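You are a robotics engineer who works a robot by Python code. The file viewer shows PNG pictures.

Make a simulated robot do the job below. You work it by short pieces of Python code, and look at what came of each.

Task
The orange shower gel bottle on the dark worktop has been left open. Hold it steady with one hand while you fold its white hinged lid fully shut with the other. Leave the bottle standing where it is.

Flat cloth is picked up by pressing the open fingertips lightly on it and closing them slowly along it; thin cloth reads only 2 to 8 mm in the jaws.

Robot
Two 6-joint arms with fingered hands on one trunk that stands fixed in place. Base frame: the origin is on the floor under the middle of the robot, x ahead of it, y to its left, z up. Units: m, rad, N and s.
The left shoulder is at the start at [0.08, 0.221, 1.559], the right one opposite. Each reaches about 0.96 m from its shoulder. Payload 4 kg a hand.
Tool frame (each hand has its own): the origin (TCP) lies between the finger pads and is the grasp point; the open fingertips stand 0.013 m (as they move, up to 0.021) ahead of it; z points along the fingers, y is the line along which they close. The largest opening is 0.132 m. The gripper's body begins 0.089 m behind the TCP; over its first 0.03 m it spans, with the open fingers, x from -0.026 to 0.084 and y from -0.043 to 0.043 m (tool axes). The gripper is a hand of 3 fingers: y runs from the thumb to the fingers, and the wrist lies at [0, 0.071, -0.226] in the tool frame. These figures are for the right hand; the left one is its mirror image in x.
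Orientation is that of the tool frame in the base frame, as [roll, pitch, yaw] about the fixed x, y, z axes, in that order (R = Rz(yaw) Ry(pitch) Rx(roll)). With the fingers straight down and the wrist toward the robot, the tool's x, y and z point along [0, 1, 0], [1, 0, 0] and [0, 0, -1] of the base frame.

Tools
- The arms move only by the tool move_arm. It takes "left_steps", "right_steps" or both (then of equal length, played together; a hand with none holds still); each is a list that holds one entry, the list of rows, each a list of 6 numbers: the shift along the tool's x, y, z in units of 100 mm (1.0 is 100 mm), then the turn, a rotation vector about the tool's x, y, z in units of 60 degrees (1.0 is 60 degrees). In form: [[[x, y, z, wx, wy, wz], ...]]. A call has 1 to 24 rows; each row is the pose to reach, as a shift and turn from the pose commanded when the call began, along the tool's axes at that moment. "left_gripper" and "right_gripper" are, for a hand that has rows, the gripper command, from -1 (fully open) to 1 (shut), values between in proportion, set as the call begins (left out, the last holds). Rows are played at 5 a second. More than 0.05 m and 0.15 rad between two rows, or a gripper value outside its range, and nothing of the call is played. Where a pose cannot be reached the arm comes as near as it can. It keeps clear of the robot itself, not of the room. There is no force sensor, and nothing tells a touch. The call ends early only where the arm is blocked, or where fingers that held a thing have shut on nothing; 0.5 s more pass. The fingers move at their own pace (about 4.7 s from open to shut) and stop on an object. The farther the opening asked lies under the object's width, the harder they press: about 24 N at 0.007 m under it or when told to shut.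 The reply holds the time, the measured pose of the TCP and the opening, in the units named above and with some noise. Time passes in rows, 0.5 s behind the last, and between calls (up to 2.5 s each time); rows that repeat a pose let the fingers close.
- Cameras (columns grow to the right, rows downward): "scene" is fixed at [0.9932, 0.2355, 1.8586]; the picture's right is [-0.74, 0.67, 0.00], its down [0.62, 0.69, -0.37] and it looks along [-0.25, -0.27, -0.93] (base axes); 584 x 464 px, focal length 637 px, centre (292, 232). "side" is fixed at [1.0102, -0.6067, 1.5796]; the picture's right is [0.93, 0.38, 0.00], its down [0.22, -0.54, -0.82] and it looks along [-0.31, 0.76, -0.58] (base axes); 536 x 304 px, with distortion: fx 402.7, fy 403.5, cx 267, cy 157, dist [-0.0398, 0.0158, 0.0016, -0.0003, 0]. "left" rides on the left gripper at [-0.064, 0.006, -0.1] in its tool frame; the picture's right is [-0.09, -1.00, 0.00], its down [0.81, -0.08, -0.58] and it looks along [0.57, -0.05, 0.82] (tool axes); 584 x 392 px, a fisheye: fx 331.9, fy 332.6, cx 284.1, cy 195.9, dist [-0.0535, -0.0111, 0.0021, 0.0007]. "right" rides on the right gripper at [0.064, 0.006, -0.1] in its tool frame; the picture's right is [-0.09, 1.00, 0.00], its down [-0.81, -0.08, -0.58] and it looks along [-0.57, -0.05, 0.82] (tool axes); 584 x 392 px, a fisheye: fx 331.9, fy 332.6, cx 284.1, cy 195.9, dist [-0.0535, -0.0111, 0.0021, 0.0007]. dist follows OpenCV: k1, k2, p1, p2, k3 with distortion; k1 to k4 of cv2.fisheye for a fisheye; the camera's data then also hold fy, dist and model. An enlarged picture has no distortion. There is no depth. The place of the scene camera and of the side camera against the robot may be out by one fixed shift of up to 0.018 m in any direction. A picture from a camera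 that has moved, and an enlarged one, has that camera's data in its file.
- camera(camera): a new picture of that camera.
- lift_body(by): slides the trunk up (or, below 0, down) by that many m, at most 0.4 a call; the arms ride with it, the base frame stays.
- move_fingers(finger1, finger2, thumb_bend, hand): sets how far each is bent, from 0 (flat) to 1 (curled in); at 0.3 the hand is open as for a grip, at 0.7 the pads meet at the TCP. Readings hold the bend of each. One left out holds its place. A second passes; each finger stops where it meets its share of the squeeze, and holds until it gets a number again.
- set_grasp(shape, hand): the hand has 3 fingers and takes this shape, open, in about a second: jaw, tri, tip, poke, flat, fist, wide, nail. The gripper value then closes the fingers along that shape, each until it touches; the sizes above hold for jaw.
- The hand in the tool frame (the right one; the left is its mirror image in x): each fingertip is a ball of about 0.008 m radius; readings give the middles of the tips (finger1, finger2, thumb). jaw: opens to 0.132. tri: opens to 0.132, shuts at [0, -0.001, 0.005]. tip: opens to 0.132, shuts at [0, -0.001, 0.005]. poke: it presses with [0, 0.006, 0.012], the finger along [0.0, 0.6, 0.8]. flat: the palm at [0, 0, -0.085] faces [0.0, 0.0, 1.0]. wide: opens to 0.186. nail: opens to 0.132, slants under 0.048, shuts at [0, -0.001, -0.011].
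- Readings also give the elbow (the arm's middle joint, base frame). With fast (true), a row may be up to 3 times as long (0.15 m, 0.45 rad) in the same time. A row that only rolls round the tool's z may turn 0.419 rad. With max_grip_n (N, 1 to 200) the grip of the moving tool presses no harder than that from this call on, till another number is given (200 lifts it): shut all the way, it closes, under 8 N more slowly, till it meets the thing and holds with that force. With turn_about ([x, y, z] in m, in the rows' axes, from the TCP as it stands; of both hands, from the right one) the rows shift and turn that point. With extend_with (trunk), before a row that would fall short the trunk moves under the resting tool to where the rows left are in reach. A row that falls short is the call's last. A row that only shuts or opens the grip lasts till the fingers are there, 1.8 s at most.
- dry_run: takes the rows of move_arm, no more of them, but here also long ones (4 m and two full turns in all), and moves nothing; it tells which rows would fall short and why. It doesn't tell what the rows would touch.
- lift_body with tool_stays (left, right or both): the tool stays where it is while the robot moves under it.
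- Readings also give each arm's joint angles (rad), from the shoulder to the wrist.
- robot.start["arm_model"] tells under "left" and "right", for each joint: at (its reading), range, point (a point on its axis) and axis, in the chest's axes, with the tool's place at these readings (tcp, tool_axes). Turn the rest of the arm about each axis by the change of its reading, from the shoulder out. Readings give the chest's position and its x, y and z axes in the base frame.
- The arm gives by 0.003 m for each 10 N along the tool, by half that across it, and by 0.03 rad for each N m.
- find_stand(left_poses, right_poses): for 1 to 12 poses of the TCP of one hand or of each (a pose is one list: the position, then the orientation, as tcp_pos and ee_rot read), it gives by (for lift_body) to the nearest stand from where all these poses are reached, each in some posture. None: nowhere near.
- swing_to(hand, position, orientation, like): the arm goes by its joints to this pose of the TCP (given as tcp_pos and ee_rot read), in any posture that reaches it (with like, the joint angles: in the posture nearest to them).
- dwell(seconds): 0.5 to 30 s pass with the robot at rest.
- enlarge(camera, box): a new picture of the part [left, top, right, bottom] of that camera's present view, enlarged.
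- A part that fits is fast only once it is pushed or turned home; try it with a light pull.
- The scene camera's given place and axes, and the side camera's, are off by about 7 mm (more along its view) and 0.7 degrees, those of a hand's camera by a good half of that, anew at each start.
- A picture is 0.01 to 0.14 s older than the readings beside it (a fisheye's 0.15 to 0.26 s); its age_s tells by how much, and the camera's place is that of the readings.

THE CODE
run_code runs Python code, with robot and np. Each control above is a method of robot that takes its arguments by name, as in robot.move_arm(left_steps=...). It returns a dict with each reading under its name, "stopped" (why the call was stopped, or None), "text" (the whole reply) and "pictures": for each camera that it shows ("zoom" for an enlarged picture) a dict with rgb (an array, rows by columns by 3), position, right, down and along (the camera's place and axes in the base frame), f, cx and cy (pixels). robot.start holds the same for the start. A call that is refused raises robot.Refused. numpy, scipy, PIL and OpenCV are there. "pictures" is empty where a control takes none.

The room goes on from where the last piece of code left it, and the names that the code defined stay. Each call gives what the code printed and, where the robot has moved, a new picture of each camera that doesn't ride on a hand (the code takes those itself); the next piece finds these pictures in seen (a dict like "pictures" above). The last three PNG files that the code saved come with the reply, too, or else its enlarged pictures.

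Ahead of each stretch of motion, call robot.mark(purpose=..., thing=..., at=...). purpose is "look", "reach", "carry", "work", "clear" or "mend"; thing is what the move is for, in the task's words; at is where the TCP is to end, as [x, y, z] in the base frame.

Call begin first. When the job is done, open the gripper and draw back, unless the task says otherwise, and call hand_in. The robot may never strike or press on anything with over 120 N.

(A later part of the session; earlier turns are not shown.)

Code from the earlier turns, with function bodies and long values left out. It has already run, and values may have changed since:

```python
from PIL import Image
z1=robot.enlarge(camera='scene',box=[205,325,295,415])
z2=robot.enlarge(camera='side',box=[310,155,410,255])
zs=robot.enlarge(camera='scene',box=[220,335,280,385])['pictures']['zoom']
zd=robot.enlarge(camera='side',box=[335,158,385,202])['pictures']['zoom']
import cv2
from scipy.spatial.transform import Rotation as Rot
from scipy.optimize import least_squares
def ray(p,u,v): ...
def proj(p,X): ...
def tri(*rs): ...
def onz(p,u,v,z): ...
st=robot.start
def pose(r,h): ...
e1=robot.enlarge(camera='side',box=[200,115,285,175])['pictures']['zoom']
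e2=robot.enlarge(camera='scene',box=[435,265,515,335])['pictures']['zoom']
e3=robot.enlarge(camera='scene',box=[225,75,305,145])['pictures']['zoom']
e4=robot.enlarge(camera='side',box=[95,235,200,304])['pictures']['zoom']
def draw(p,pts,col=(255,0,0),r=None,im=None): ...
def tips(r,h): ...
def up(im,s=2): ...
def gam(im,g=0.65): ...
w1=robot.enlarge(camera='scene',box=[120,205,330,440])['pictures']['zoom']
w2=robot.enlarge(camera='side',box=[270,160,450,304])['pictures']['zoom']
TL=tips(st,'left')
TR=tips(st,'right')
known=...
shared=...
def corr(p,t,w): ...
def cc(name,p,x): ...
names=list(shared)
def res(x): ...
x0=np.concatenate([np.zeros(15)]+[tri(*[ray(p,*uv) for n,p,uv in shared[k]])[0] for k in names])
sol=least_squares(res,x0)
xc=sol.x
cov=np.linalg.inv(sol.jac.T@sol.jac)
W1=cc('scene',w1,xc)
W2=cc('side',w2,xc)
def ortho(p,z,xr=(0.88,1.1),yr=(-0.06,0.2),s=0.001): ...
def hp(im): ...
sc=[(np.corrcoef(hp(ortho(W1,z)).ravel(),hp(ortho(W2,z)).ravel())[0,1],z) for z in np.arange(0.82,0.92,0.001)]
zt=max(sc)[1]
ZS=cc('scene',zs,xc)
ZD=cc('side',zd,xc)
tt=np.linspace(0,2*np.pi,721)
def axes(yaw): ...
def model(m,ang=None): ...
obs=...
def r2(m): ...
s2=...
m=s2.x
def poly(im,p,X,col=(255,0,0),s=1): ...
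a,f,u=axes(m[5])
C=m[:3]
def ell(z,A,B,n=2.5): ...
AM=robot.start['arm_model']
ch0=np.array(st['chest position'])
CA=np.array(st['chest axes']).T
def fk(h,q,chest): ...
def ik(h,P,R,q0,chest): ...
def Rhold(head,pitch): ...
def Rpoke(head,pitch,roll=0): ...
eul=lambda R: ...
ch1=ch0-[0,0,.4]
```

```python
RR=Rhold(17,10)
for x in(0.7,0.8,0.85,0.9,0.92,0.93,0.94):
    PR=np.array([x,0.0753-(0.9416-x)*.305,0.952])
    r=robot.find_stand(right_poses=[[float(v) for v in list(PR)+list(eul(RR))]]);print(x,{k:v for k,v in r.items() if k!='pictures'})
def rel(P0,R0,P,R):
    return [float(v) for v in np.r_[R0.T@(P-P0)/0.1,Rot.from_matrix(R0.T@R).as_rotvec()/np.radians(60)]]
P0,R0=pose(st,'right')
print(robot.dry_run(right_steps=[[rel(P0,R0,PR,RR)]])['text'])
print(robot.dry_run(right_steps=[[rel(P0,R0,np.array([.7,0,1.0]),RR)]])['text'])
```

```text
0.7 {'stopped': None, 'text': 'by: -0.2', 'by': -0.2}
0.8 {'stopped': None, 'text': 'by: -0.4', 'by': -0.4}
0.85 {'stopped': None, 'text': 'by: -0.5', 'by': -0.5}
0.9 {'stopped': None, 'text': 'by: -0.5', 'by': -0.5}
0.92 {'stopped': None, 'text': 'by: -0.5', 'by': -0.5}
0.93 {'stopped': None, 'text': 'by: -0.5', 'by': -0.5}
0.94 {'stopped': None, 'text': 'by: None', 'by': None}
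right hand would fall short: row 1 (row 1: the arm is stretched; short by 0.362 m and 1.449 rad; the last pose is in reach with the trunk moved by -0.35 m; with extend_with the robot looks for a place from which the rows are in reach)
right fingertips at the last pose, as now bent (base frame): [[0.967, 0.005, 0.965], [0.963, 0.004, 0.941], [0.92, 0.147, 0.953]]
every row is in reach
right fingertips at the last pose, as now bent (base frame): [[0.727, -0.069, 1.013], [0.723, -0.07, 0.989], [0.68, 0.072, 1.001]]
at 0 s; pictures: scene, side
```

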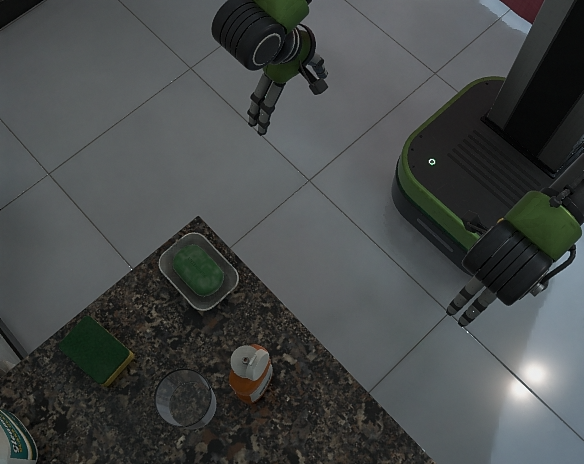

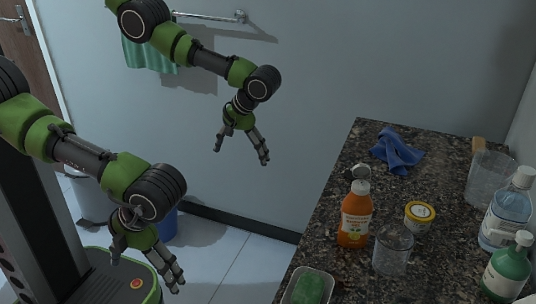

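```python
def interp(P0,R0,P1,R1,n):
    w=Rot.from_matrix(R0.T@R1).as_rotvec()
    return [(P0+(P1-P0)*s,R0@Rot.from_rotvec(w*s).as_matrix()) for s in np.arange(1,n+1)/n]
def sim(h,q,seq,every=4):
    for i,(P,R,ch) in enumerate(seq):
        q,e=ik(h,P,R,q,ch)
        if i%every==every-1: 
            pts=fk(h,q,ch)[2];print(h,i,P,q,round(e,4),'elbow',pts[3],'wrist',pts[5])
    return q
RR=Rhold(17,10);PRg=np.array([C[0],C[1],0.948])-RR[:,2]*0.012
PRpre=PRg-RR[:,2]*0.23
RL=Rpoke(-33,40,0);PLend=C+f*0.008+u*0.003-RL@[0,.006,.012]
PLpre=np.array([0.78,0.21,1.12]);PLb=C-f*0.05+u*0.03
for h,Ppre,Rr,more in(('right',PRpre,RR,[PRg]),('left',PLpre,RL,[PLb,PLend])):
    P0,R0=pose(st,h)
    seq=[(P,R,ch0) for P,R in interp(P0,R0,Ppre,Rr,20)]+[(Ppre,Rr,ch0-[0,0,.05*k]) for k in range(1,9)]
    Pp=Ppre
    for Pn in more: seq+=[(P,R,ch1) for P,R in interp(Pp,Rr,Pn,Rr,4)];Pp=Pn
    sim(h,st[h+'_joint angles'],seq,2)
rowsL=[rel(*pose(st,'left'),P,R) for P,R in interp(*pose(st,'left'),PLpre,RL,20)]
rowsR=[rel(*pose(st,'right'),P,R) for P,R in interp(*pose(st,'right'),PRpre,RR,20)]
print(robot.dry_run(left_steps=[rowsL],right_steps=[rowsR])['text'])
print(robot.dry_run(left_steps=[rowsL+[rel(*pose(st,'left'),PLend,RL)]])['text'])
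```

```text
right 1 [ 0.6127 -0.1975  0.947 ] [ 0.017   0.639   0.      0.7337  0.1613 -1.9805  0.0606] 0.0 elbow [ 0.3341 -0.2253  1.2803] wrist [ 0.6619 -0.2309  1.1758]
right 3 [ 0.6251 -0.1746  0.9518] [ 0.0316  0.5774  0.      0.8475  0.32   -1.9321  0.1239] 0.0 elbow [ 0.3164 -0.2285  1.2652] wrist [ 0.6491 -0.239   1.178 ]
right 5 [ 0.6376 -0.1516  0.9565] [ 0.0407  0.5188  0.      0.9351  0.471  -1.8511  0.1786] 0.0 elbow [ 0.2988 -0.2299  1.2519] wrist [ 0.6337 -0.2436  1.1743]
right 7 [ 0.6501 -0.1287  0.9613] [ 0.0424  0.4624  0.      0.9993  0.6131 -1.7407  0.2169] 0.0 elbow [ 0.2811 -0.2295  1.24  ] wrist [ 0.6167 -0.2438  1.1651]
right 9 [ 0.6626 -0.1057  0.9661] [ 0.0345  0.41    0.      1.0392  0.7495 -1.6043  0.2328] 0.0 elbow [ 0.2642 -0.2273  1.2299] wrist [ 0.5989 -0.2389  1.1508]
right 11 [ 0.675  -0.0827  0.9709] [ 0.0145  0.3649  0.      1.0518  0.8876 -1.4457  0.2203] 0.0 elbow [ 0.2493 -0.2235  1.222 ] wrist [ 0.5814 -0.2283  1.132 ]
right 13 [ 0.6875 -0.0598  0.9757] [-0.0196  0.3323  0.      1.0323  1.0406 -1.2708  0.1699] 0.0 elbow [ 0.2382 -0.2179  1.2166] wrist [ 0.5652 -0.2115  1.1095]
right 15 [ 0.7    -0.0368  0.9805] [-0.0691  0.3195  0.      0.973   1.2305 -1.0899  0.0639] 0.0 elbow [ 0.2335 -0.2104  1.2146] wrist [ 0.5512 -0.1884  1.0842]
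right 17 [ 0.7125 -0.0138  0.9852] [-0.1339  0.3372  0.      0.8595  1.4941 -0.9258 -0.1308] 0.0 elbow [ 0.2385 -0.1997  1.2174] wrist [ 0.5402 -0.159   1.0571]
right 19 [0.7249 0.0091 0.99  ] [-0.212   0.4085  0.      0.651   1.8803 -0.8321 -0.4641] 0.0 elbow [ 0.2597 -0.1823  1.2297] wrist [ 0.5332 -0.1235  1.0292]
right 21 [0.7249 0.0091 0.99  ] [-0.212   0.2446  0.      1.2173  1.4908 -0.7845  0.0921] 0.0 elbow [ 0.2048 -0.1941  1.1041] wrist [ 0.5332 -0.1235  1.0292]
right 23 [0.7249 0.0091 0.99  ] [-0.212   0.2245  0.      1.537   1.2136 -0.8506  0.4942] 0.0 elbow [ 0.1978 -0.1957  1.0016] wrist [ 0.5332 -0.1235  1.0292]
right 25 [0.7249 0.0091 0.99  ] [-0.212   0.2825  0.      1.755   1.02   -0.9728  0.8082] 0.0 elbow [ 0.2179 -0.1913  0.9092] wrist [ 0.5332 -0.1235  1.0291]
right 27 [0.7249 0.0091 0.99  ] [-0.212   0.407   0.      1.8936  0.8955 -1.1252  1.0564] 0.0 elbow [ 0.2593 -0.1824  0.8294] wrist [ 0.5332 -0.1235  1.0291]
right 29 [0.8333 0.0422 0.9701] [-0.2286  0.6475  0.      1.4108  0.995  -0.9715  0.8391] 0.0 elbow [ 0.3299 -0.1629  0.8825] wrist [ 0.6415 -0.0904  1.0092]
right 31 [0.9416 0.0753 0.9501] [-0.2398  1.0614  0.      0.5626  1.3261 -0.7833  0.3252] 0.0 elbow [ 0.4161 -0.1388  1.009 ] wrist [ 0.7498 -0.0572  0.9892]
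left 1 [0.6185 0.2204 0.9599] [ 0.0674  0.8687  0.      0.3134  0.2026 -1.9054  0.1237] 0.0 elbow [0.3902 0.2415 1.3456] wrist [0.6916 0.262  1.1809]
left 3 [0.6364 0.2193 0.9777] [ 0.1284  0.9368  0.      0.2114  0.4069 -1.862   0.2444] 0.0044 elbow [0.402  0.2622 1.3672] wrist [0.6959 0.3002 1.1924]
left 5 [0.6543 0.2181 0.9955] [ 0.1828  0.9467  0.      0.2115  0.6169 -1.8451  0.3858] 0.0064 elbow [0.4011 0.28   1.3704] wrist [0.6942 0.3342 1.1985]
left 7 [0.6723 0.217  1.0133] [ 0.2292  0.9484  0.      0.2115  0.8242 -1.8042  0.5278] 0.005 elbow [0.3984 0.2949 1.371 ] wrist [0.6889 0.3627 1.1996]
left 9 [0.6903 0.2158 1.0311] [ 0.2661  0.9435  0.      0.2113  1.0243 -1.7404  0.6625] 0.0001 elbow [0.3945 0.3063 1.3694] wrist [0.6815 0.3846 1.1965]
left 11 [0.7082 0.2146 1.0488] [ 0.2916  1.0177  0.      0.0349  1.2089 -1.6167  0.6958] 0.0063 elbow [0.4048 0.3181 1.3941] wrist [0.6713 0.3981 1.1917]
left 13 [0.7262 0.2135 1.0666] [ 0.3058  1.0053  0.      0.0349  1.3985 -1.5315  0.7957] 0.0177 elbow [0.4014 0.322  1.3899] wrist [0.6644 0.4051 1.1841]
left 15 [0.7441 0.2123 1.0844] [ 0.3076  0.9921  0.      0.0349  1.5841 -1.431   0.8777] 0.0316 elbow [0.3991 0.322  1.3855] wrist [0.6593 0.4046 1.176 ]
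left 17 [0.7621 0.2112 1.1022] [ 0.2965  0.9798  0.      0.0349  1.7713 -1.3162  0.9373] 0.0474 elbow [0.3981 0.3178 1.3813] wrist [0.6567 0.3968 1.1685]
left 19 [0.78 0.21 1.12] [ 0.2711  0.9693  0.      0.0349  1.9712 -1.1869  0.9659] 0.0644 elbow [0.3987 0.3092 1.3779] wrist [0.657  0.381  1.1623]
left 21 [0.78 0.21 1.12] [ 0.2957  1.1255  0.      0.0349  1.824  -1.2678  1.2226] 0.0982 elbow [0.4195 0.324  1.3315] wrist [0.7049 0.411  1.1602]
left 23 [0.78 0.21 1.12] [ 0.2989  1.3089  0.      0.0349  1.6626 -1.3047  1.4985] 0.1205 elbow [0.4356 0.3302 1.2983] wrist [0.7459 0.4258 1.1844]
left 25 [0.78 0.21 1.12] [ 0.2863  1.5038  0.      0.0349  1.4933 -1.3111  1.7653] 0.1301 elbow [0.4414 0.327  1.2715] wrist [0.7681 0.4232 1.2226]
left 27 [0.78 0.21 1.12] [ 0.2668  1.6935  0.      0.0349  1.3341 -1.3005  1.9967] 0.1272 elbow [0.4346 0.3175 1.2423] wrist [0.7661 0.4081 1.2585]
left 29 [0.859  0.1683 1.0985] [ 0.1627  1.6421  0.      0.0349  1.3482 -1.0249  1.9018] 0.0841 elbow [0.4465 0.2808 1.2234] wrist [0.786  0.3365 1.2218]
left 31 [0.9381 0.1266 1.077 ] [ 0.0579  1.5836  0.      0.0349  1.4383 -0.7293  1.7406] 0.0328 elbow [0.4539 0.2423 1.2015] wrist [0.7968 0.2622 1.1799]
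left 33 [0.9444 0.1003 1.0697] [ 0.0164  1.5713  0.      0.0349  1.4506 -0.6722  1.7198] 0.0289 elbow [0.455  0.2268 1.1969] wrist [0.7981 0.2324 1.171 ]
left 35 [0.9507 0.0741 1.0623] [-0.0251  1.5584  0.      0.0349  1.4701 -0.6128  1.6919] 0.024 elbow [0.4554 0.2112 1.1921] wrist [0.798  0.2026 1.1618]
left hand would fall short: row 4, 5, 6, 7, 8, 9, 10 (row 4: the arm is stretched; short by 0.013 m and 0.14 rad; another posture of the arm reaches the last pose; with extend_with the robot looks for a place from which the rows are in reach)
left fingertips at the last pose, as now bent (base frame): [[0.748, 0.243, 1.061], [0.735, 0.223, 1.061], [0.821, 0.182, 1.176]]
right fingertips at the last pose, as now bent (base frame): [[0.752, -0.06, 1.003], [0.748, -0.061, 0.979], [0.705, 0.082, 0.991]]
left hand would fall short: row 4, 5, 6, 7, 8, 9, 10, 21 (row 4: the arm is stretched; short by 0.013 m and 0.14 rad; the last pose is in reach with the trunk moved by -0.2 m; with extend_with the robot looks for a place from which the rows are in reach)
left fingertips at the last pose, as now bent (base frame): [[0.918, 0.108, 1.004], [0.905, 0.087, 1.004], [0.992, 0.046, 1.119]]
at 0 s; pictures: scene, side
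```

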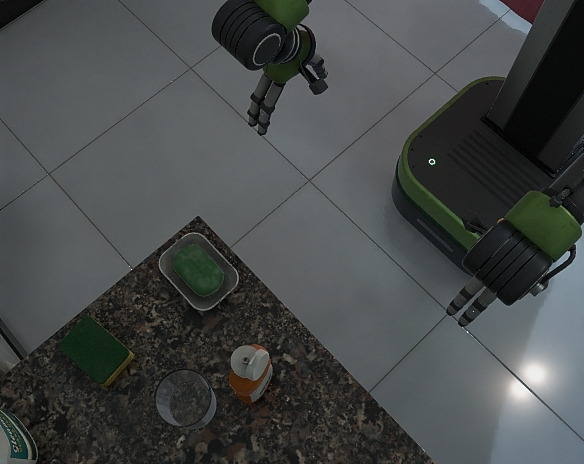

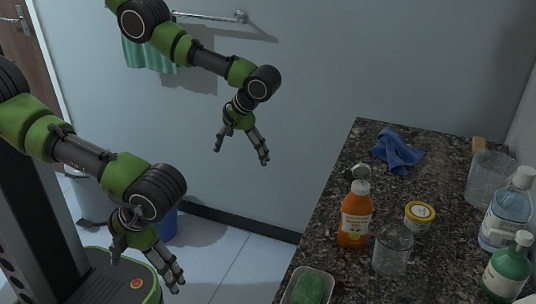

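```python
for h in AM: AM[h]['range'][3][0]=0.25
P0,R0=pose(st,'left')
PLpre=np.array([0.78,0.21,1.12])
n=20
pathL=[]
for s,(P,R) in zip(np.arange(1,n+1)/n,interp(P0,R0,PLpre,RL,n)):
    P=P.copy();P[0]=P0[0]+(PLpre[0]-P0[0])*s**1.5;pathL.append((P,R))
seq=[(P,R,ch0) for P,R in pathL]+[(PLpre,RL,ch0-[0,0,.05*k]) for k in range(1,9)]
Pp=PLpre
for Pn in [PLb,PLend]: seq+=[(P,R,ch1) for P,R in interp(Pp,RL,Pn,RL,4)];Pp=Pn
sim('left',st['left_joint angles'],seq,2)
rowsL=[rel(P0,R0,P,R) for P,R in pathL]
print(robot.dry_run(left_steps=[rowsL],right_steps=[rowsR])['text'])
```

```text
left 1 [0.6062 0.2204 0.9599] [ 0.0688  0.7613  0.      0.5195  0.2103 -2.0071  0.1447] 0.002 elbow [0.3656 0.2403 1.3135] wrist [0.6817 0.2622 1.1794]
left 3 [0.6166 0.2193 0.9777] [ 0.133   0.7907  0.      0.4902  0.4268 -2.0071  0.3007] 0.0022 elbow [0.3708 0.2595 1.322 ] wrist [0.6848 0.3016 1.1879]
left 5 [0.63   0.2181 0.9955] [ 0.1909  0.7657  0.      0.5583  0.6522 -2.0071  0.4882] 0.0001 elbow [0.3621 0.2751 1.3147] wrist [0.6786 0.3363 1.1944]
left 7 [0.6459 0.217  1.0133] [ 0.24    0.7393  0.      0.6139  0.8689 -1.9585  0.6769] 0.0 elbow [0.3528 0.2873 1.3073] wrist [0.6691 0.3648 1.1964]
left 9 [0.664  0.2158 1.0311] [ 0.2777  0.6908  0.      0.7032  1.0694 -1.8706  0.8697] 0.0 elbow [0.338  0.2941 1.2939] wrist [0.6553 0.3846 1.1964]
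left 11 [0.6839 0.2146 1.0488] [ 0.3014  0.6284  0.      0.8127  1.2397 -1.736   1.0532] 0.0 elbow [0.3199 0.2952 1.2777] wrist [0.639  0.3944 1.1958]
left 13 [0.7056 0.2135 1.0666] [ 0.3082  0.5606  0.      0.929   1.3714 -1.5549  1.2189] 0.0 elbow [0.3007 0.2908 1.2614] wrist [0.6226 0.3933 1.1958]
left 15 [0.7289 0.2123 1.0844] [ 0.2954  0.4958  0.      1.0417  1.4625 -1.3317  1.3668] 0.0 elbow [0.2827 0.2823 1.247 ] wrist [0.6085 0.3814 1.1976]
left 17 [0.7538 0.2112 1.1022] [ 0.2613  0.4424  0.      1.1407  1.5127 -1.0722  1.5045] 0.0 elbow [0.2684 0.2709 1.2361] wrist [0.5991 0.3594 1.2023]
left 19 [0.78 0.21 1.12] [ 0.2063  0.4102  0.      1.2155  1.5156 -0.7838  1.6488] 0.0 elbow [0.2606 0.2584 1.23  ] wrist [0.5968 0.3288 1.2109]
left 21 [0.78 0.21 1.12] [ 0.2063  0.4348  0.      1.47    1.2522 -0.8364  2.0283] 0.0 elbow [0.2684 0.26   1.1346] wrist [0.5968 0.3288 1.2109]
left 23 [0.78 0.21 1.12] [ 0.2062  0.5279  0.      1.6269  1.0642 -0.9376  2.3242] 0.0 elbow [0.2971 0.266  1.054 ] wrist [0.5968 0.3288 1.2108]
left 25 [0.78 0.21 1.12] [ 0.2062  0.6757  0.      1.7029  0.942  -1.0585  2.5486] 0.0 elbow [0.3387 0.2747 0.9899] wrist [0.5968 0.3288 1.2108]
left 27 [0.78 0.21 1.12] [ 0.2062  0.8653  0.      1.7012  0.8696 -1.1747  2.7131] 0.0 elbow [0.3836 0.2841 0.9445] wrist [0.5969 0.3288 1.2108]
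left 29 [0.859  0.1683 1.0985] [ 0.111   0.9634  0.      1.387   0.8623 -0.9887  2.5713] 0.0 elbow [0.4077 0.2571 0.9759] wrist [0.6759 0.2871 1.1893]
left 31 [0.9381 0.1266 1.077 ] [ 0.0365  1.1423  0.      0.9277  0.9728 -0.7694  2.3298] 0.0 elbow [0.4367 0.2336 1.0375] wrist [0.7549 0.2453 1.1679]
left 33 [0.9444 0.1003 1.0697] [-0.0023  1.154   0.      0.88    0.9658 -0.7207  2.3148] 0.0 elbow [0.4384 0.2198 1.0417] wrist [0.7613 0.2191 1.1605]
left 35 [0.9507 0.0741 1.0623] [-0.0405  1.1724  0.      0.8187  0.9683 -0.6679  2.2903] 0.0 elbow [0.4402 0.206  1.0483] wrist [0.7676 0.1928 1.1532]
left hand would fall short: row 2, 3, 4, 5 (row 2: joint 5 at its end (1 is at the shoulder); short by 0.011 m and 0.14 rad; another posture of the arm reaches the last pose; with extend_with the robot looks for a place from which the rows are in reach)
left fingertips at the last pose, as now bent (base frame): [[0.748, 0.243, 1.061], [0.735, 0.223, 1.061], [0.821, 0.182, 1.176]]
right fingertips at the last pose, as now bent (base frame): [[0.752, -0.06, 1.003], [0.748, -0.061, 0.979], [0.705, 0.082, 0.991]]
at 0 s; pictures: scene, side
```

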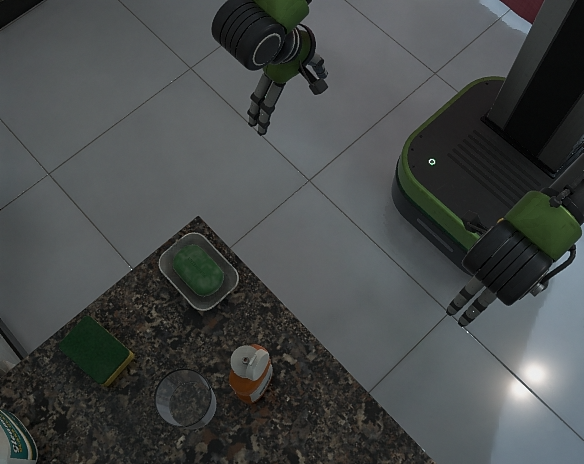

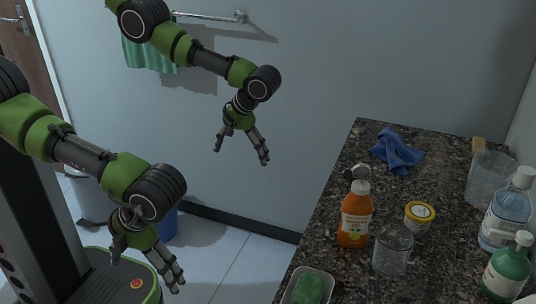

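```python
q0=np.array(st['left_joint angles']);q1,e=ik('left',PLpre,RL,[0.2063,0.4102,0,1.2155,1.5156,-0.7838,1.6488],ch0)
n=22
pathL=[]
for s in np.arange(1,n+1)/n:
    Pj,Rj,_=fk('left',q0+(q1-q0)*s,ch0)
    pathL.append((P0+(PLpre-P0)*s,Rj))
def steps(P0,R0,path):
    o=[];
    for P,R in path:
        o.append((np.linalg.norm(P-P0),Rot.from_matrix(R0.T@R).magnitude()));P0,R0=P,R
    return np.max(o,axis=0)
print(steps(P0,R0,pathL))
sim('left',q0,[(P,R,ch0) for P,R in pathL],2)
rowsL=[rel(P0,R0,P,R) for P,R in pathL]
pathR=interp(*pose(st,'right'),PRpre,RR,n)
rowsR=[rel(*pose(st,'right'),P,R) for P,R in pathR]
print(robot.dry_run(left_steps=[rowsL],right_steps=[rowsR])['text'])
```

```text
[0.0115 0.1434]
left 1 [0.6168 0.2205 0.9583] [ 0.034   0.5934  0.      0.8562  0.1348 -2.0071  0.1489] 0.0008 elbow [0.3211 0.2288 1.2691] wrist [0.6558 0.2403 1.1901]
left 3 [0.6331 0.2195 0.9744] [ 0.065   0.5237  0.      1.0257  0.2793 -1.9675  0.3218] 0.0 elbow [0.3    0.2349 1.253 ] wrist [0.6404 0.2572 1.2078]
left 5 [0.6495 0.2184 0.9906] [ 0.0934  0.4766  0.      1.1373  0.4222 -1.8883  0.502 ] 0.0 elbow [0.285  0.2398 1.243 ] wrist [0.6268 0.2719 1.2199]
left 7 [0.6658 0.2174 1.0068] [ 0.1185  0.4428  0.      1.2143  0.5587 -1.7837  0.6815] 0.0 elbow [0.2737 0.2436 1.2362] wrist [0.6153 0.2844 1.2279]
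left 9 [0.6821 0.2163 1.023 ] [ 0.1401  0.419   0.      1.2654  0.6876 -1.6603  0.8563] 0.0 elbow [0.2655 0.2467 1.2317] wrist [0.6062 0.2949 1.2327]
left 11 [0.6984 0.2153 1.0391] [ 0.1585  0.4036  0.      1.2957  0.8107 -1.5235  1.0237] 0.0 elbow [0.26   0.2494 1.2288] wrist [0.5997 0.3037 1.235 ]
left 13 [0.7147 0.2142 1.0553] [ 0.1742  0.3951  0.      1.3086  0.9311 -1.3778  1.182 ] 0.0 elbow [0.2568 0.2517 1.2273] wrist [0.5955 0.3114 1.2349]
left 15 [0.731  0.2132 1.0715] [ 0.1874  0.3923  0.      1.3063  1.0538 -1.2272  1.3289] 0.0 elbow [0.2554 0.2538 1.2268] wrist [0.5934 0.318  1.2327]
left 17 [0.7474 0.2121 1.0877] [ 0.1978  0.3941  0.      1.29    1.1852 -1.0752  1.4607] 0.0 elbow [0.2557 0.2558 1.2271] wrist [0.593  0.3234 1.228 ]
left 19 [0.7637 0.2111 1.1038] [ 0.2045  0.4001  0.      1.2599  1.3347 -0.9257  1.5709] 0.0 elbow [0.2574 0.2574 1.2282] wrist [0.5942 0.3273 1.2208]
left 21 [0.78 0.21 1.12] [ 0.2063  0.4102  0.      1.2155  1.5156 -0.7838  1.6488] 0.0 elbow [0.2606 0.2584 1.23  ] wrist [0.5968 0.3288 1.2109]
left hand would fall short: row 1 (row 1: joint 5 at its end (1 is at the shoulder); short by 0.006 m and 0.052 rad; another posture of the arm reaches the last pose; with extend_with the robot looks for a place from which the rows are in reach)
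left fingertips at the last pose, as now bent (base frame): [[0.748, 0.243, 1.061], [0.735, 0.223, 1.061], [0.821, 0.182, 1.176]]
right fingertips at the last pose, as now bent (base frame): [[0.752, -0.06, 1.003], [0.748, -0.061, 0.979], [0.705, 0.082, 0.991]]
at 0 s; pictures: scene, side
```

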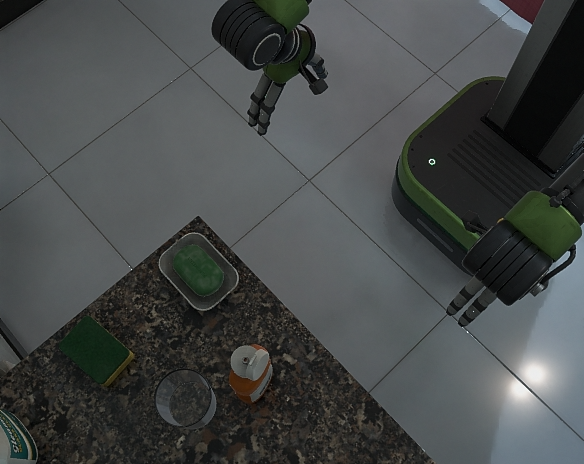

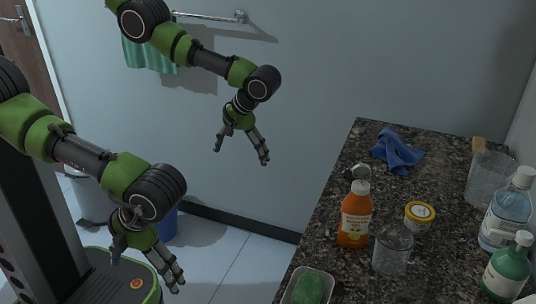

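```python
n=22
pathL=[]
for s in np.arange(1,n+1)/n:
    q=q0+(q1-q0)*s;q[5]+=0.09*(1-s)*min(1,s*n/2)
    Pj,Rj,_=fk('left',q,ch0)
    sp=s**1.15
    pathL.append((P0+(PLpre-P0)*np.array([s,s,sp]),Rj))
print(steps(P0,R0,pathL))
sim('left',q0,[(P,R,ch0) for P,R in pathL][:6],1)
rowsL=[rel(P0,R0,P,R) for P,R in pathL]
print(robot.dry_run(left_steps=[rowsL],right_steps=[rowsR])['text'])
```

```text
[0.0124 0.1457]
left 0 [0.6087 0.2211 0.9472] [ 0.018   0.5931  0.      0.8239  0.066  -2.0015  0.0718] 0.0 elbow [0.3212 0.2249 1.269 ] wrist [0.6532 0.231  1.1792]
left 1 [0.6168 0.2205 0.9534] [ 0.0341  0.5167  0.      0.9797  0.1373 -1.9724  0.1554] 0.0 elbow [0.2983 0.228  1.2515] wrist [0.6363 0.2397 1.1883]
left 2 [0.625  0.22   0.9601] [ 0.0495  0.4895  0.      1.0436  0.2083 -1.9432  0.2398] 0.0 elbow [0.2897 0.231  1.2456] wrist [0.6296 0.2479 1.1949]
left 3 [0.6331 0.2195 0.9671] [ 0.0642  0.4662  0.      1.0978  0.2793 -1.9077  0.3263] 0.0 elbow [0.2822 0.2336 1.2409] wrist [0.6232 0.2556 1.2006]
left 4 [0.6413 0.219  0.9745] [ 0.0782  0.4464  0.      1.1438  0.3496 -1.8666  0.414 ] 0.0 elbow [0.2756 0.2359 1.2369] wrist [0.6172 0.2628 1.2056]
left 5 [0.6495 0.2184 0.982 ] [ 0.0913  0.4295  0.      1.1826  0.4189 -1.8203  0.5022] 0.0 elbow [0.27   0.238  1.2336] wrist [0.6118 0.2694 1.2099]
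every row is in reach
left fingertips at the last pose, as now bent (base frame): [[0.748, 0.243, 1.061], [0.735, 0.223, 1.061], [0.821, 0.182, 1.176]]
right fingertips at the last pose, as now bent (base frame): [[0.752, -0.06, 1.003], [0.748, -0.061, 0.979], [0.705, 0.082, 0.991]]
at 0 s; pictures: scene, side
```

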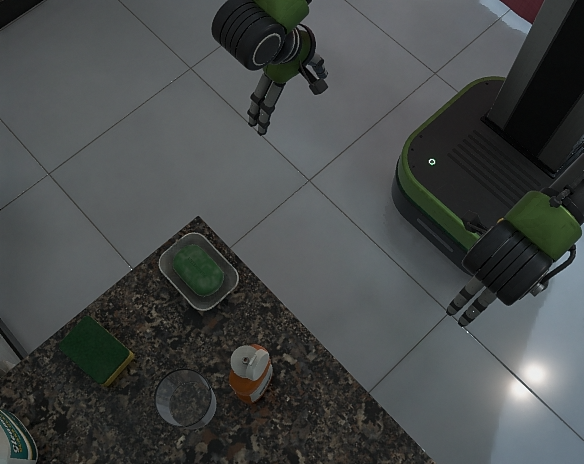

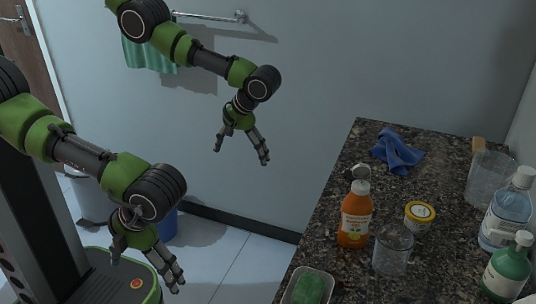

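```python
fl=lambda v:[float(x) for x in v]
robot.mark(purpose='reach',thing='orange shower gel bottle',at=fl(PRg))
r=robot.set_grasp(shape='poke',hand='left')
r1=robot.move_arm(left_steps=[rowsL],right_steps=[rowsR],right_gripper=-0.35)
print(r1['text'])
```

```text
clock: 7.5
left_tcp_pos: [0.7782, 0.2097, 1.12]
left_ee_rot: [-2.272, 0.0, -2.145]
left_gripper_width: 0.0
left_shape: poke
left_bend: [0.75, 0.75, 0.86]
left_fingertips: [[-0.0112, 0.0152, -0.0254], [0.0124, 0.0156, -0.0256], [0.0, 0.0265, -0.0181]]
left_joint angles: [0.206, 0.393, 0.0, 1.251, 1.496, -0.785, 1.676]
left_elbow: [0.2528, 0.2574, 1.229]
right_tcp_pos: [0.7237, 0.0085, 0.9908]
right_ee_rot: [-3.138, -1.397, 0.29]
right_gripper_width: 0.0892
right_shape: jaw
right_bend: [0.43, 0.43, 0.43]
right_fingertips: [[0.0121, 0.0534, 0.0047], [-0.011, 0.0526, 0.0048], [-0.0003, -0.053, 0.0043]]
right_joint angles: [-0.213, 0.379, 0.0, 0.709, 1.862, -0.822, -0.433]
right_elbow: [0.2492, -0.1827, 1.2245]
left joints allow a turn about the tool's z of: [5.236, -0.524]
right joints allow a turn about the tool's z of: [0.349, -3.491]
trunk travel left (down, up): [-0.812, 0.028]
chest position: [0.0037, 0.0013, 1.5585]
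chest axes: [[1.0, 0.0, -0.0028], [0.0, 1.0, -0.0004], [0.0028, 0.0004, 1.0]]
at 7 s; pictures: scene, side
```

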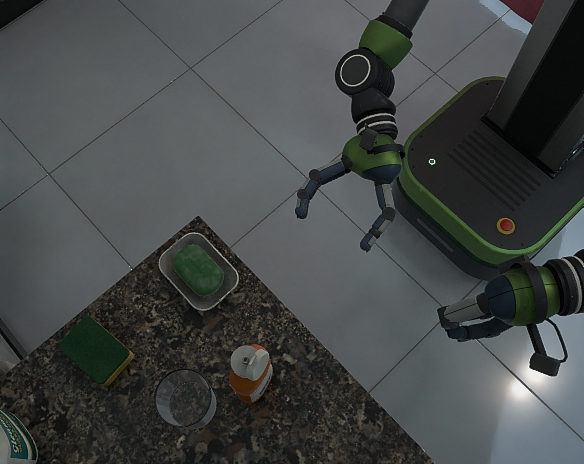

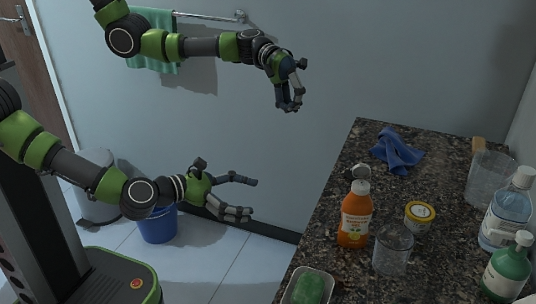

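```python
print(r['text'])
g1=robot.enlarge(camera='side',box=[250,40,330,120])['pictures']['zoom']
g2=robot.enlarge(camera='scene',box=[425,270,535,360])['pictures']['zoom']
cl=robot.camera(camera='left');cr=robot.camera(camera='right')
print(cl['text'])
cl=cl['pictures']['left'];cr=cr['pictures']['right']
P,R=pose(r1,'left')
for nm,p in(('a',cc('side',g1,xc)),('b',cc('scene',g2,xc))):
    im=draw(p,tips(r1,'left'),r=.008,im=gam(p['rgb']));im=draw(p,[P+R@[0,.006,.012]],(0,255,0),im=im);im=draw(p,[P],(0,255,255),im=im)
    Image.fromarray(up(im)).save(nm+'.png')
Image.fromarray(gam(np.vstack([cl['rgb'],cr['rgb']]))).save('c.png')
```

```text
clock: 1.6
left_tcp_pos: [0.6008, 0.2216, 0.9425]
left_ee_rot: [-3.141, -0.001, 1.57]
left_gripper_width: 0.0
left_shape: poke
left_bend: [0.75, 0.75, 0.78]
left_fingertips: [[-0.0119, 0.0123, -0.0216], [0.0112, 0.0118, -0.0209], [0.0002, 0.0246, -0.013]]
left_joint angles: [0.0, 0.681, 0.0, 0.639, 0.0, -2.018, 0.0]
left_elbow: [0.3451, 0.2228, 1.2915]
right_tcp_pos: [0.5999, -0.2209, 0.9424]
right_ee_rot: [-3.14, 0.0, 1.572]
right_gripper_width: 0.132
right_shape: jaw
right_bend: [0.3, 0.3, 0.3]
right_fingertips: [[0.0121, 0.0736, 0.0058], [-0.012, 0.074, 0.0049], [-0.0009, -0.075, 0.0047]]
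right_joint angles: [0.0, 0.677, 0.0, 0.648, 0.0, -2.021, 0.0]
right_elbow: [0.3409, -0.2212, 1.2919]
trunk travel left (down, up): [-0.812, 0.028]
chest position: [0.0057, -0.0002, 1.5586]
chest axes: [[1.0, 0.0, -0.0036], [0.0, 1.0, 0.0], [0.0036, 0.0, 1.0]]
taken
at 7 s; pictures: a.png, b.png, c.png
```

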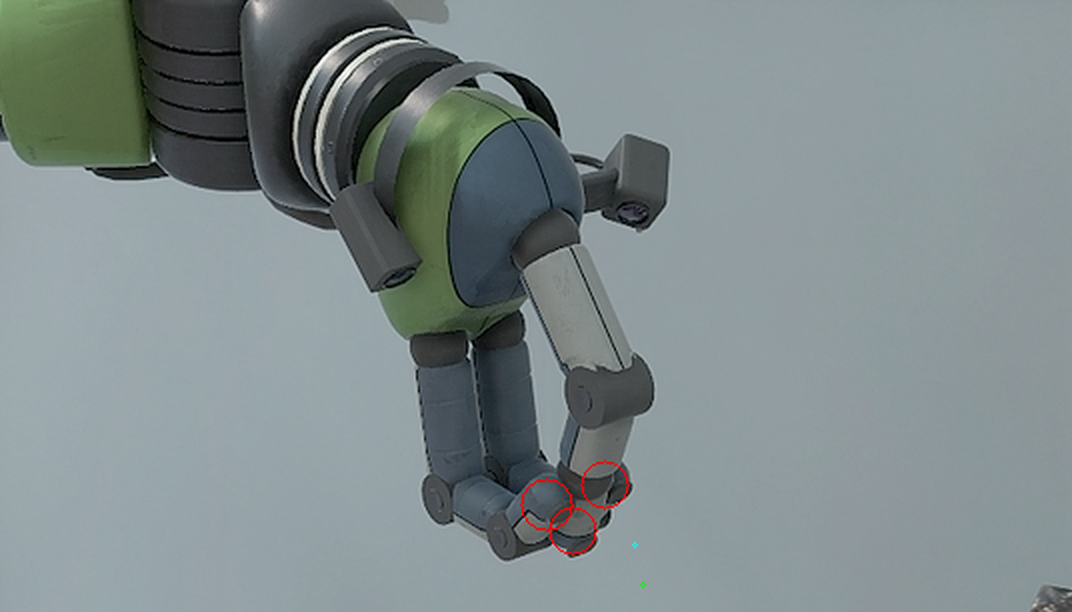

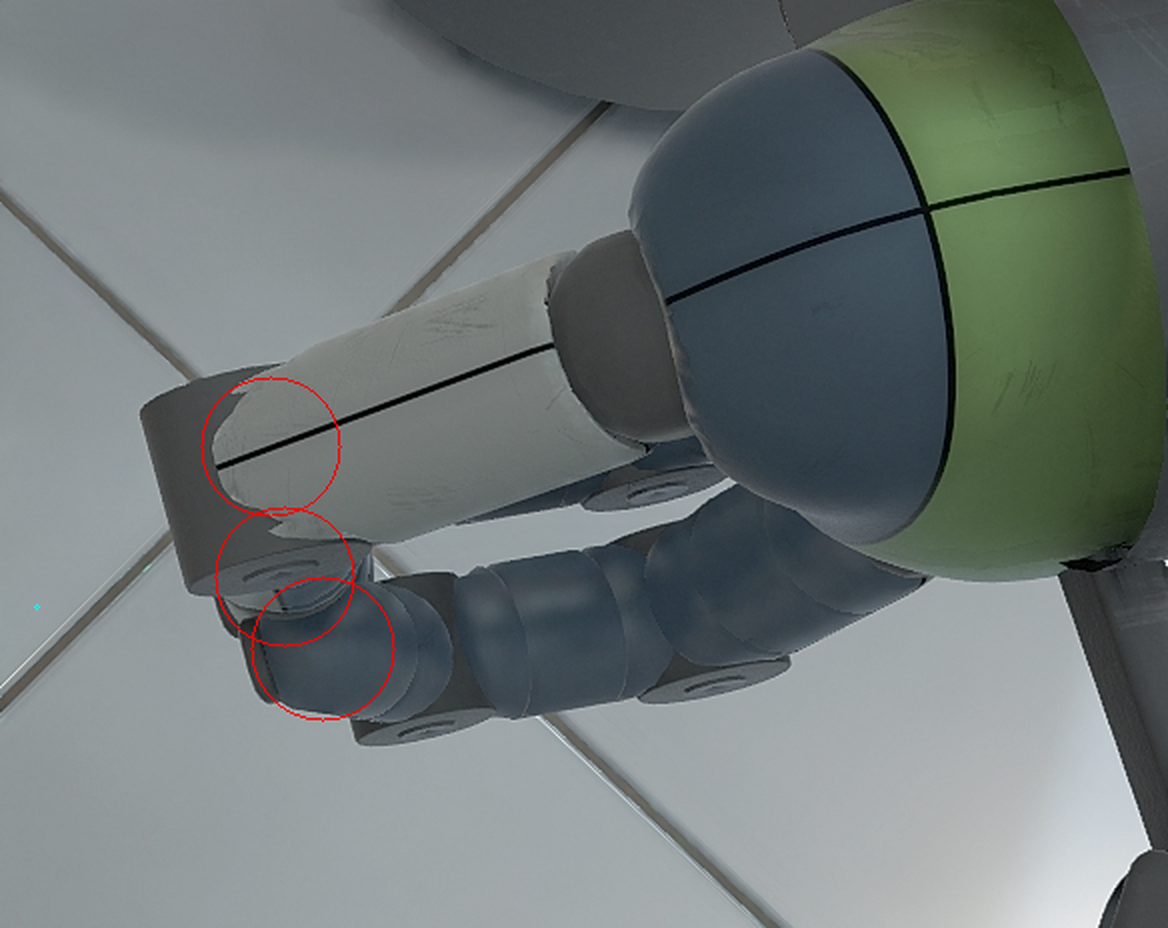

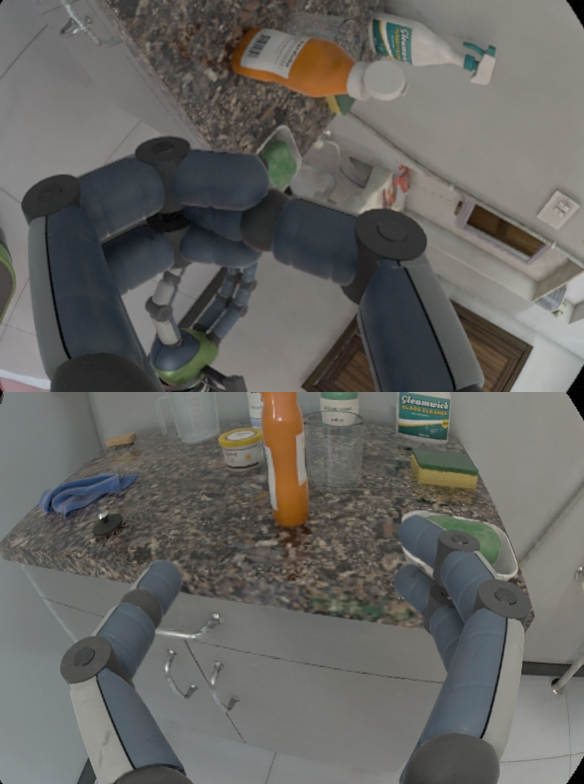

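```python
robot.mark(purpose='reach',thing='orange shower gel bottle',at=fl(PRg))
r=robot.move_fingers(thumb_bend=0.66,hand='left')
print(r['left_bend'],r['left_fingertips'],r['stopped'])
r2_=robot.lift_body(by=-0.4,tool_stays='both')
print(r2_['text'])
```

```text
[0.76, 0.76, 0.91] [[-0.0119, 0.0142, -0.0241], [0.0117, 0.014, -0.0245], [0.0005, 0.0242, -0.0197]] None
clock: 14.7
left_tcp_pos: [0.7785, 0.2101, 1.12]
left_ee_rot: [-2.272, 0.0, -2.146]
left_gripper_width: 0.0021
left_shape: fingers
left_bend: [0.76, 0.76, 0.9]
left_fingertips: [[-0.0119, 0.0137, -0.0252], [0.0115, 0.013, -0.025], [-0.0003, 0.0242, -0.0179]]
left_joint angles: [0.206, 0.859, 0.0, 1.724, 0.864, -1.187, 2.726]
left_elbow: [0.3823, 0.2841, 0.9445]
right_tcp_pos: [0.7243, 0.0079, 0.993]
right_ee_rot: [-3.138, -1.395, 0.29]
right_gripper_width: 0.0892
right_shape: jaw
right_bend: [0.43, 0.43, 0.43]
right_fingertips: [[0.0121, 0.0534, 0.0047], [-0.011, 0.0526, 0.0048], [-0.0003, -0.053, 0.0043]]
right_joint angles: [-0.215, 0.4, 0.0, 1.915, 0.887, -1.129, 1.068]
right_elbow: [0.2558, -0.182, 0.8285]
trunk travel left (down, up): [-0.412, 0.428]
chest position: [0.0044, 0.001, 1.1608]
chest axes: [[1.0, 0.0, -0.0034], [0.0, 1.0, -0.0006], [0.0034, 0.0006, 1.0]]
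at 15 s; pictures: scene, side
```

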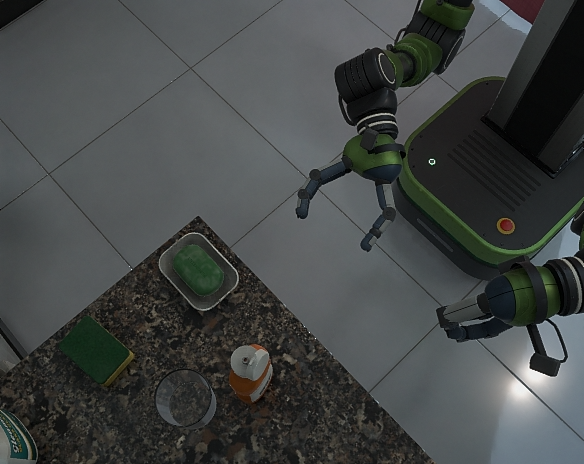

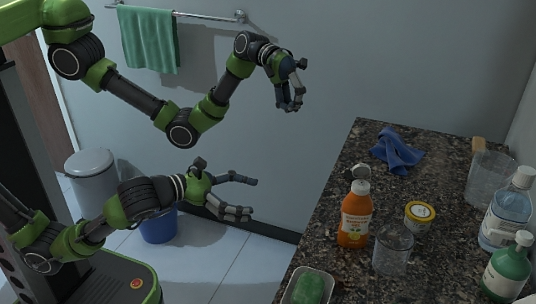

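```python
g1=robot.enlarge(camera='side',box=[265,78,315,118])['pictures']['zoom']
g3=robot.enlarge(camera='left',box=[110,110,370,300])['pictures']['zoom']
Image.fromarray(up(gam(g1['rgb']))).save('a.png')
Image.fromarray(up(draw(g3,tips(r2_,'left'),r=.008,im=gam(g3['rgb'],.5)))).save('b.png')
```

```text
at 15 s; pictures: a.png, b.png
```

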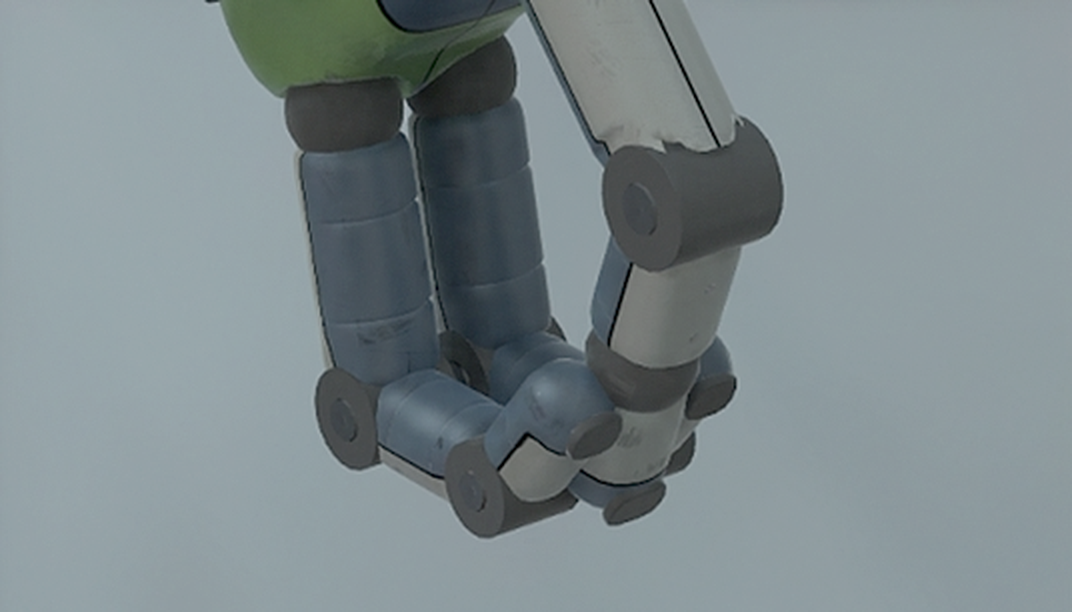

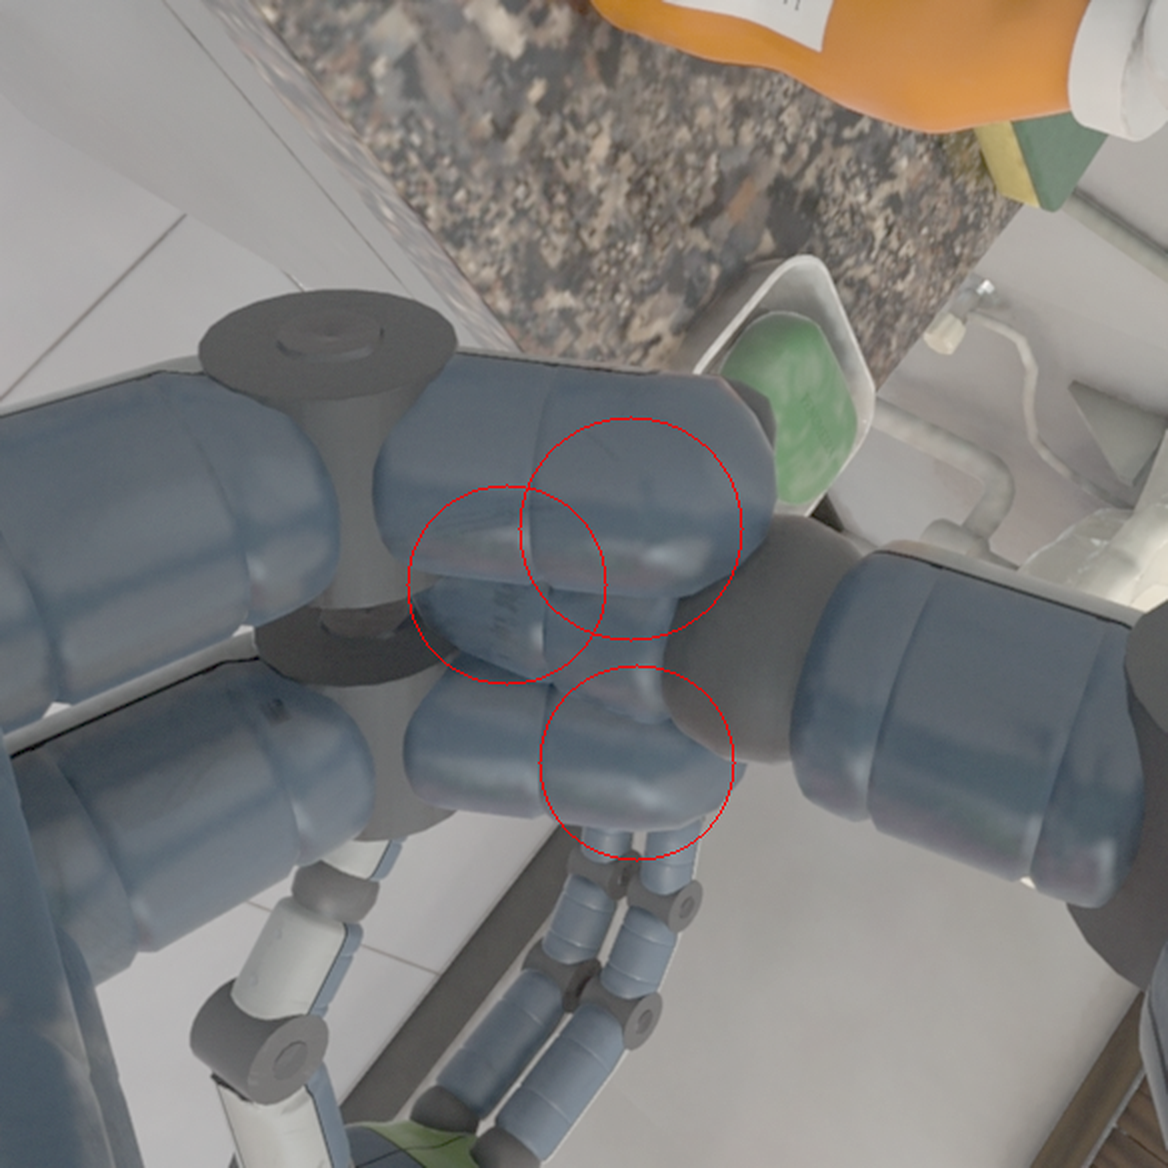

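```python
robot.mark(purpose='mend',thing='white hinged lid',at=fl(PLpre))
r=robot.move_fingers(finger1=0.55,finger2=0.55,thumb_bend=0.5,hand='left')
print(r['left_bend'],r['left_fingertips'],r['stopped'],r['clock'])
g1=robot.enlarge(camera='side',box=[255,60,335,130])['pictures']['zoom']
```

```text
[0.77, 0.77, 0.82] [[-0.0116, 0.0043, -0.0144], [0.012, 0.0049, -0.0137], [0.0004, 0.0134, -0.009]] None 16.1
at 16 s; pictures: scene, side, 054_zoom.png
```

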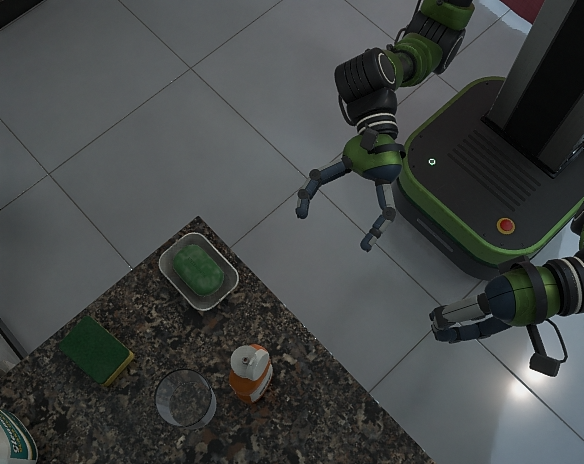

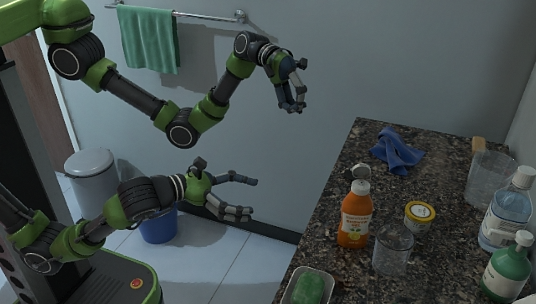

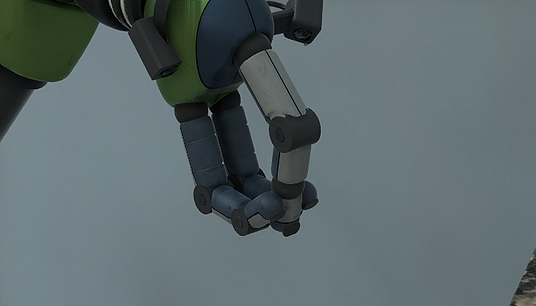

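```python
hr=robot.enlarge(camera='right',box=[215,0,355,145])['pictures']['zoom']
hl=robot.enlarge(camera='left',box=[330,40,425,120])['pictures']['zoom']
cl=robot.camera(camera='left')['pictures']['left']
im=up(gam(hr['rgb']))
for z,A,B in((0.88,.034,.020),(0.95,.031,.019),(0.99,.034,.020)): poly(im,hr,ell(z,A,B),(0,255,0),2)
poly(im,hr,np.array([[C[0],C[1],.872],[C[0],C[1],1.05]]),(0,0,255),2)
Image.fromarray(im).save('a.png')
im=up(gam(hl['rgb'],1.0))
for k,X in model(m).items(): poly(im,hl,X,s=2)
Image.fromarray(im).save('b.png')
Image.fromarray(gam(cl['rgb'])).save('c.png')
```

```text
at 16 s; pictures: a.png, b.png, c.png
```

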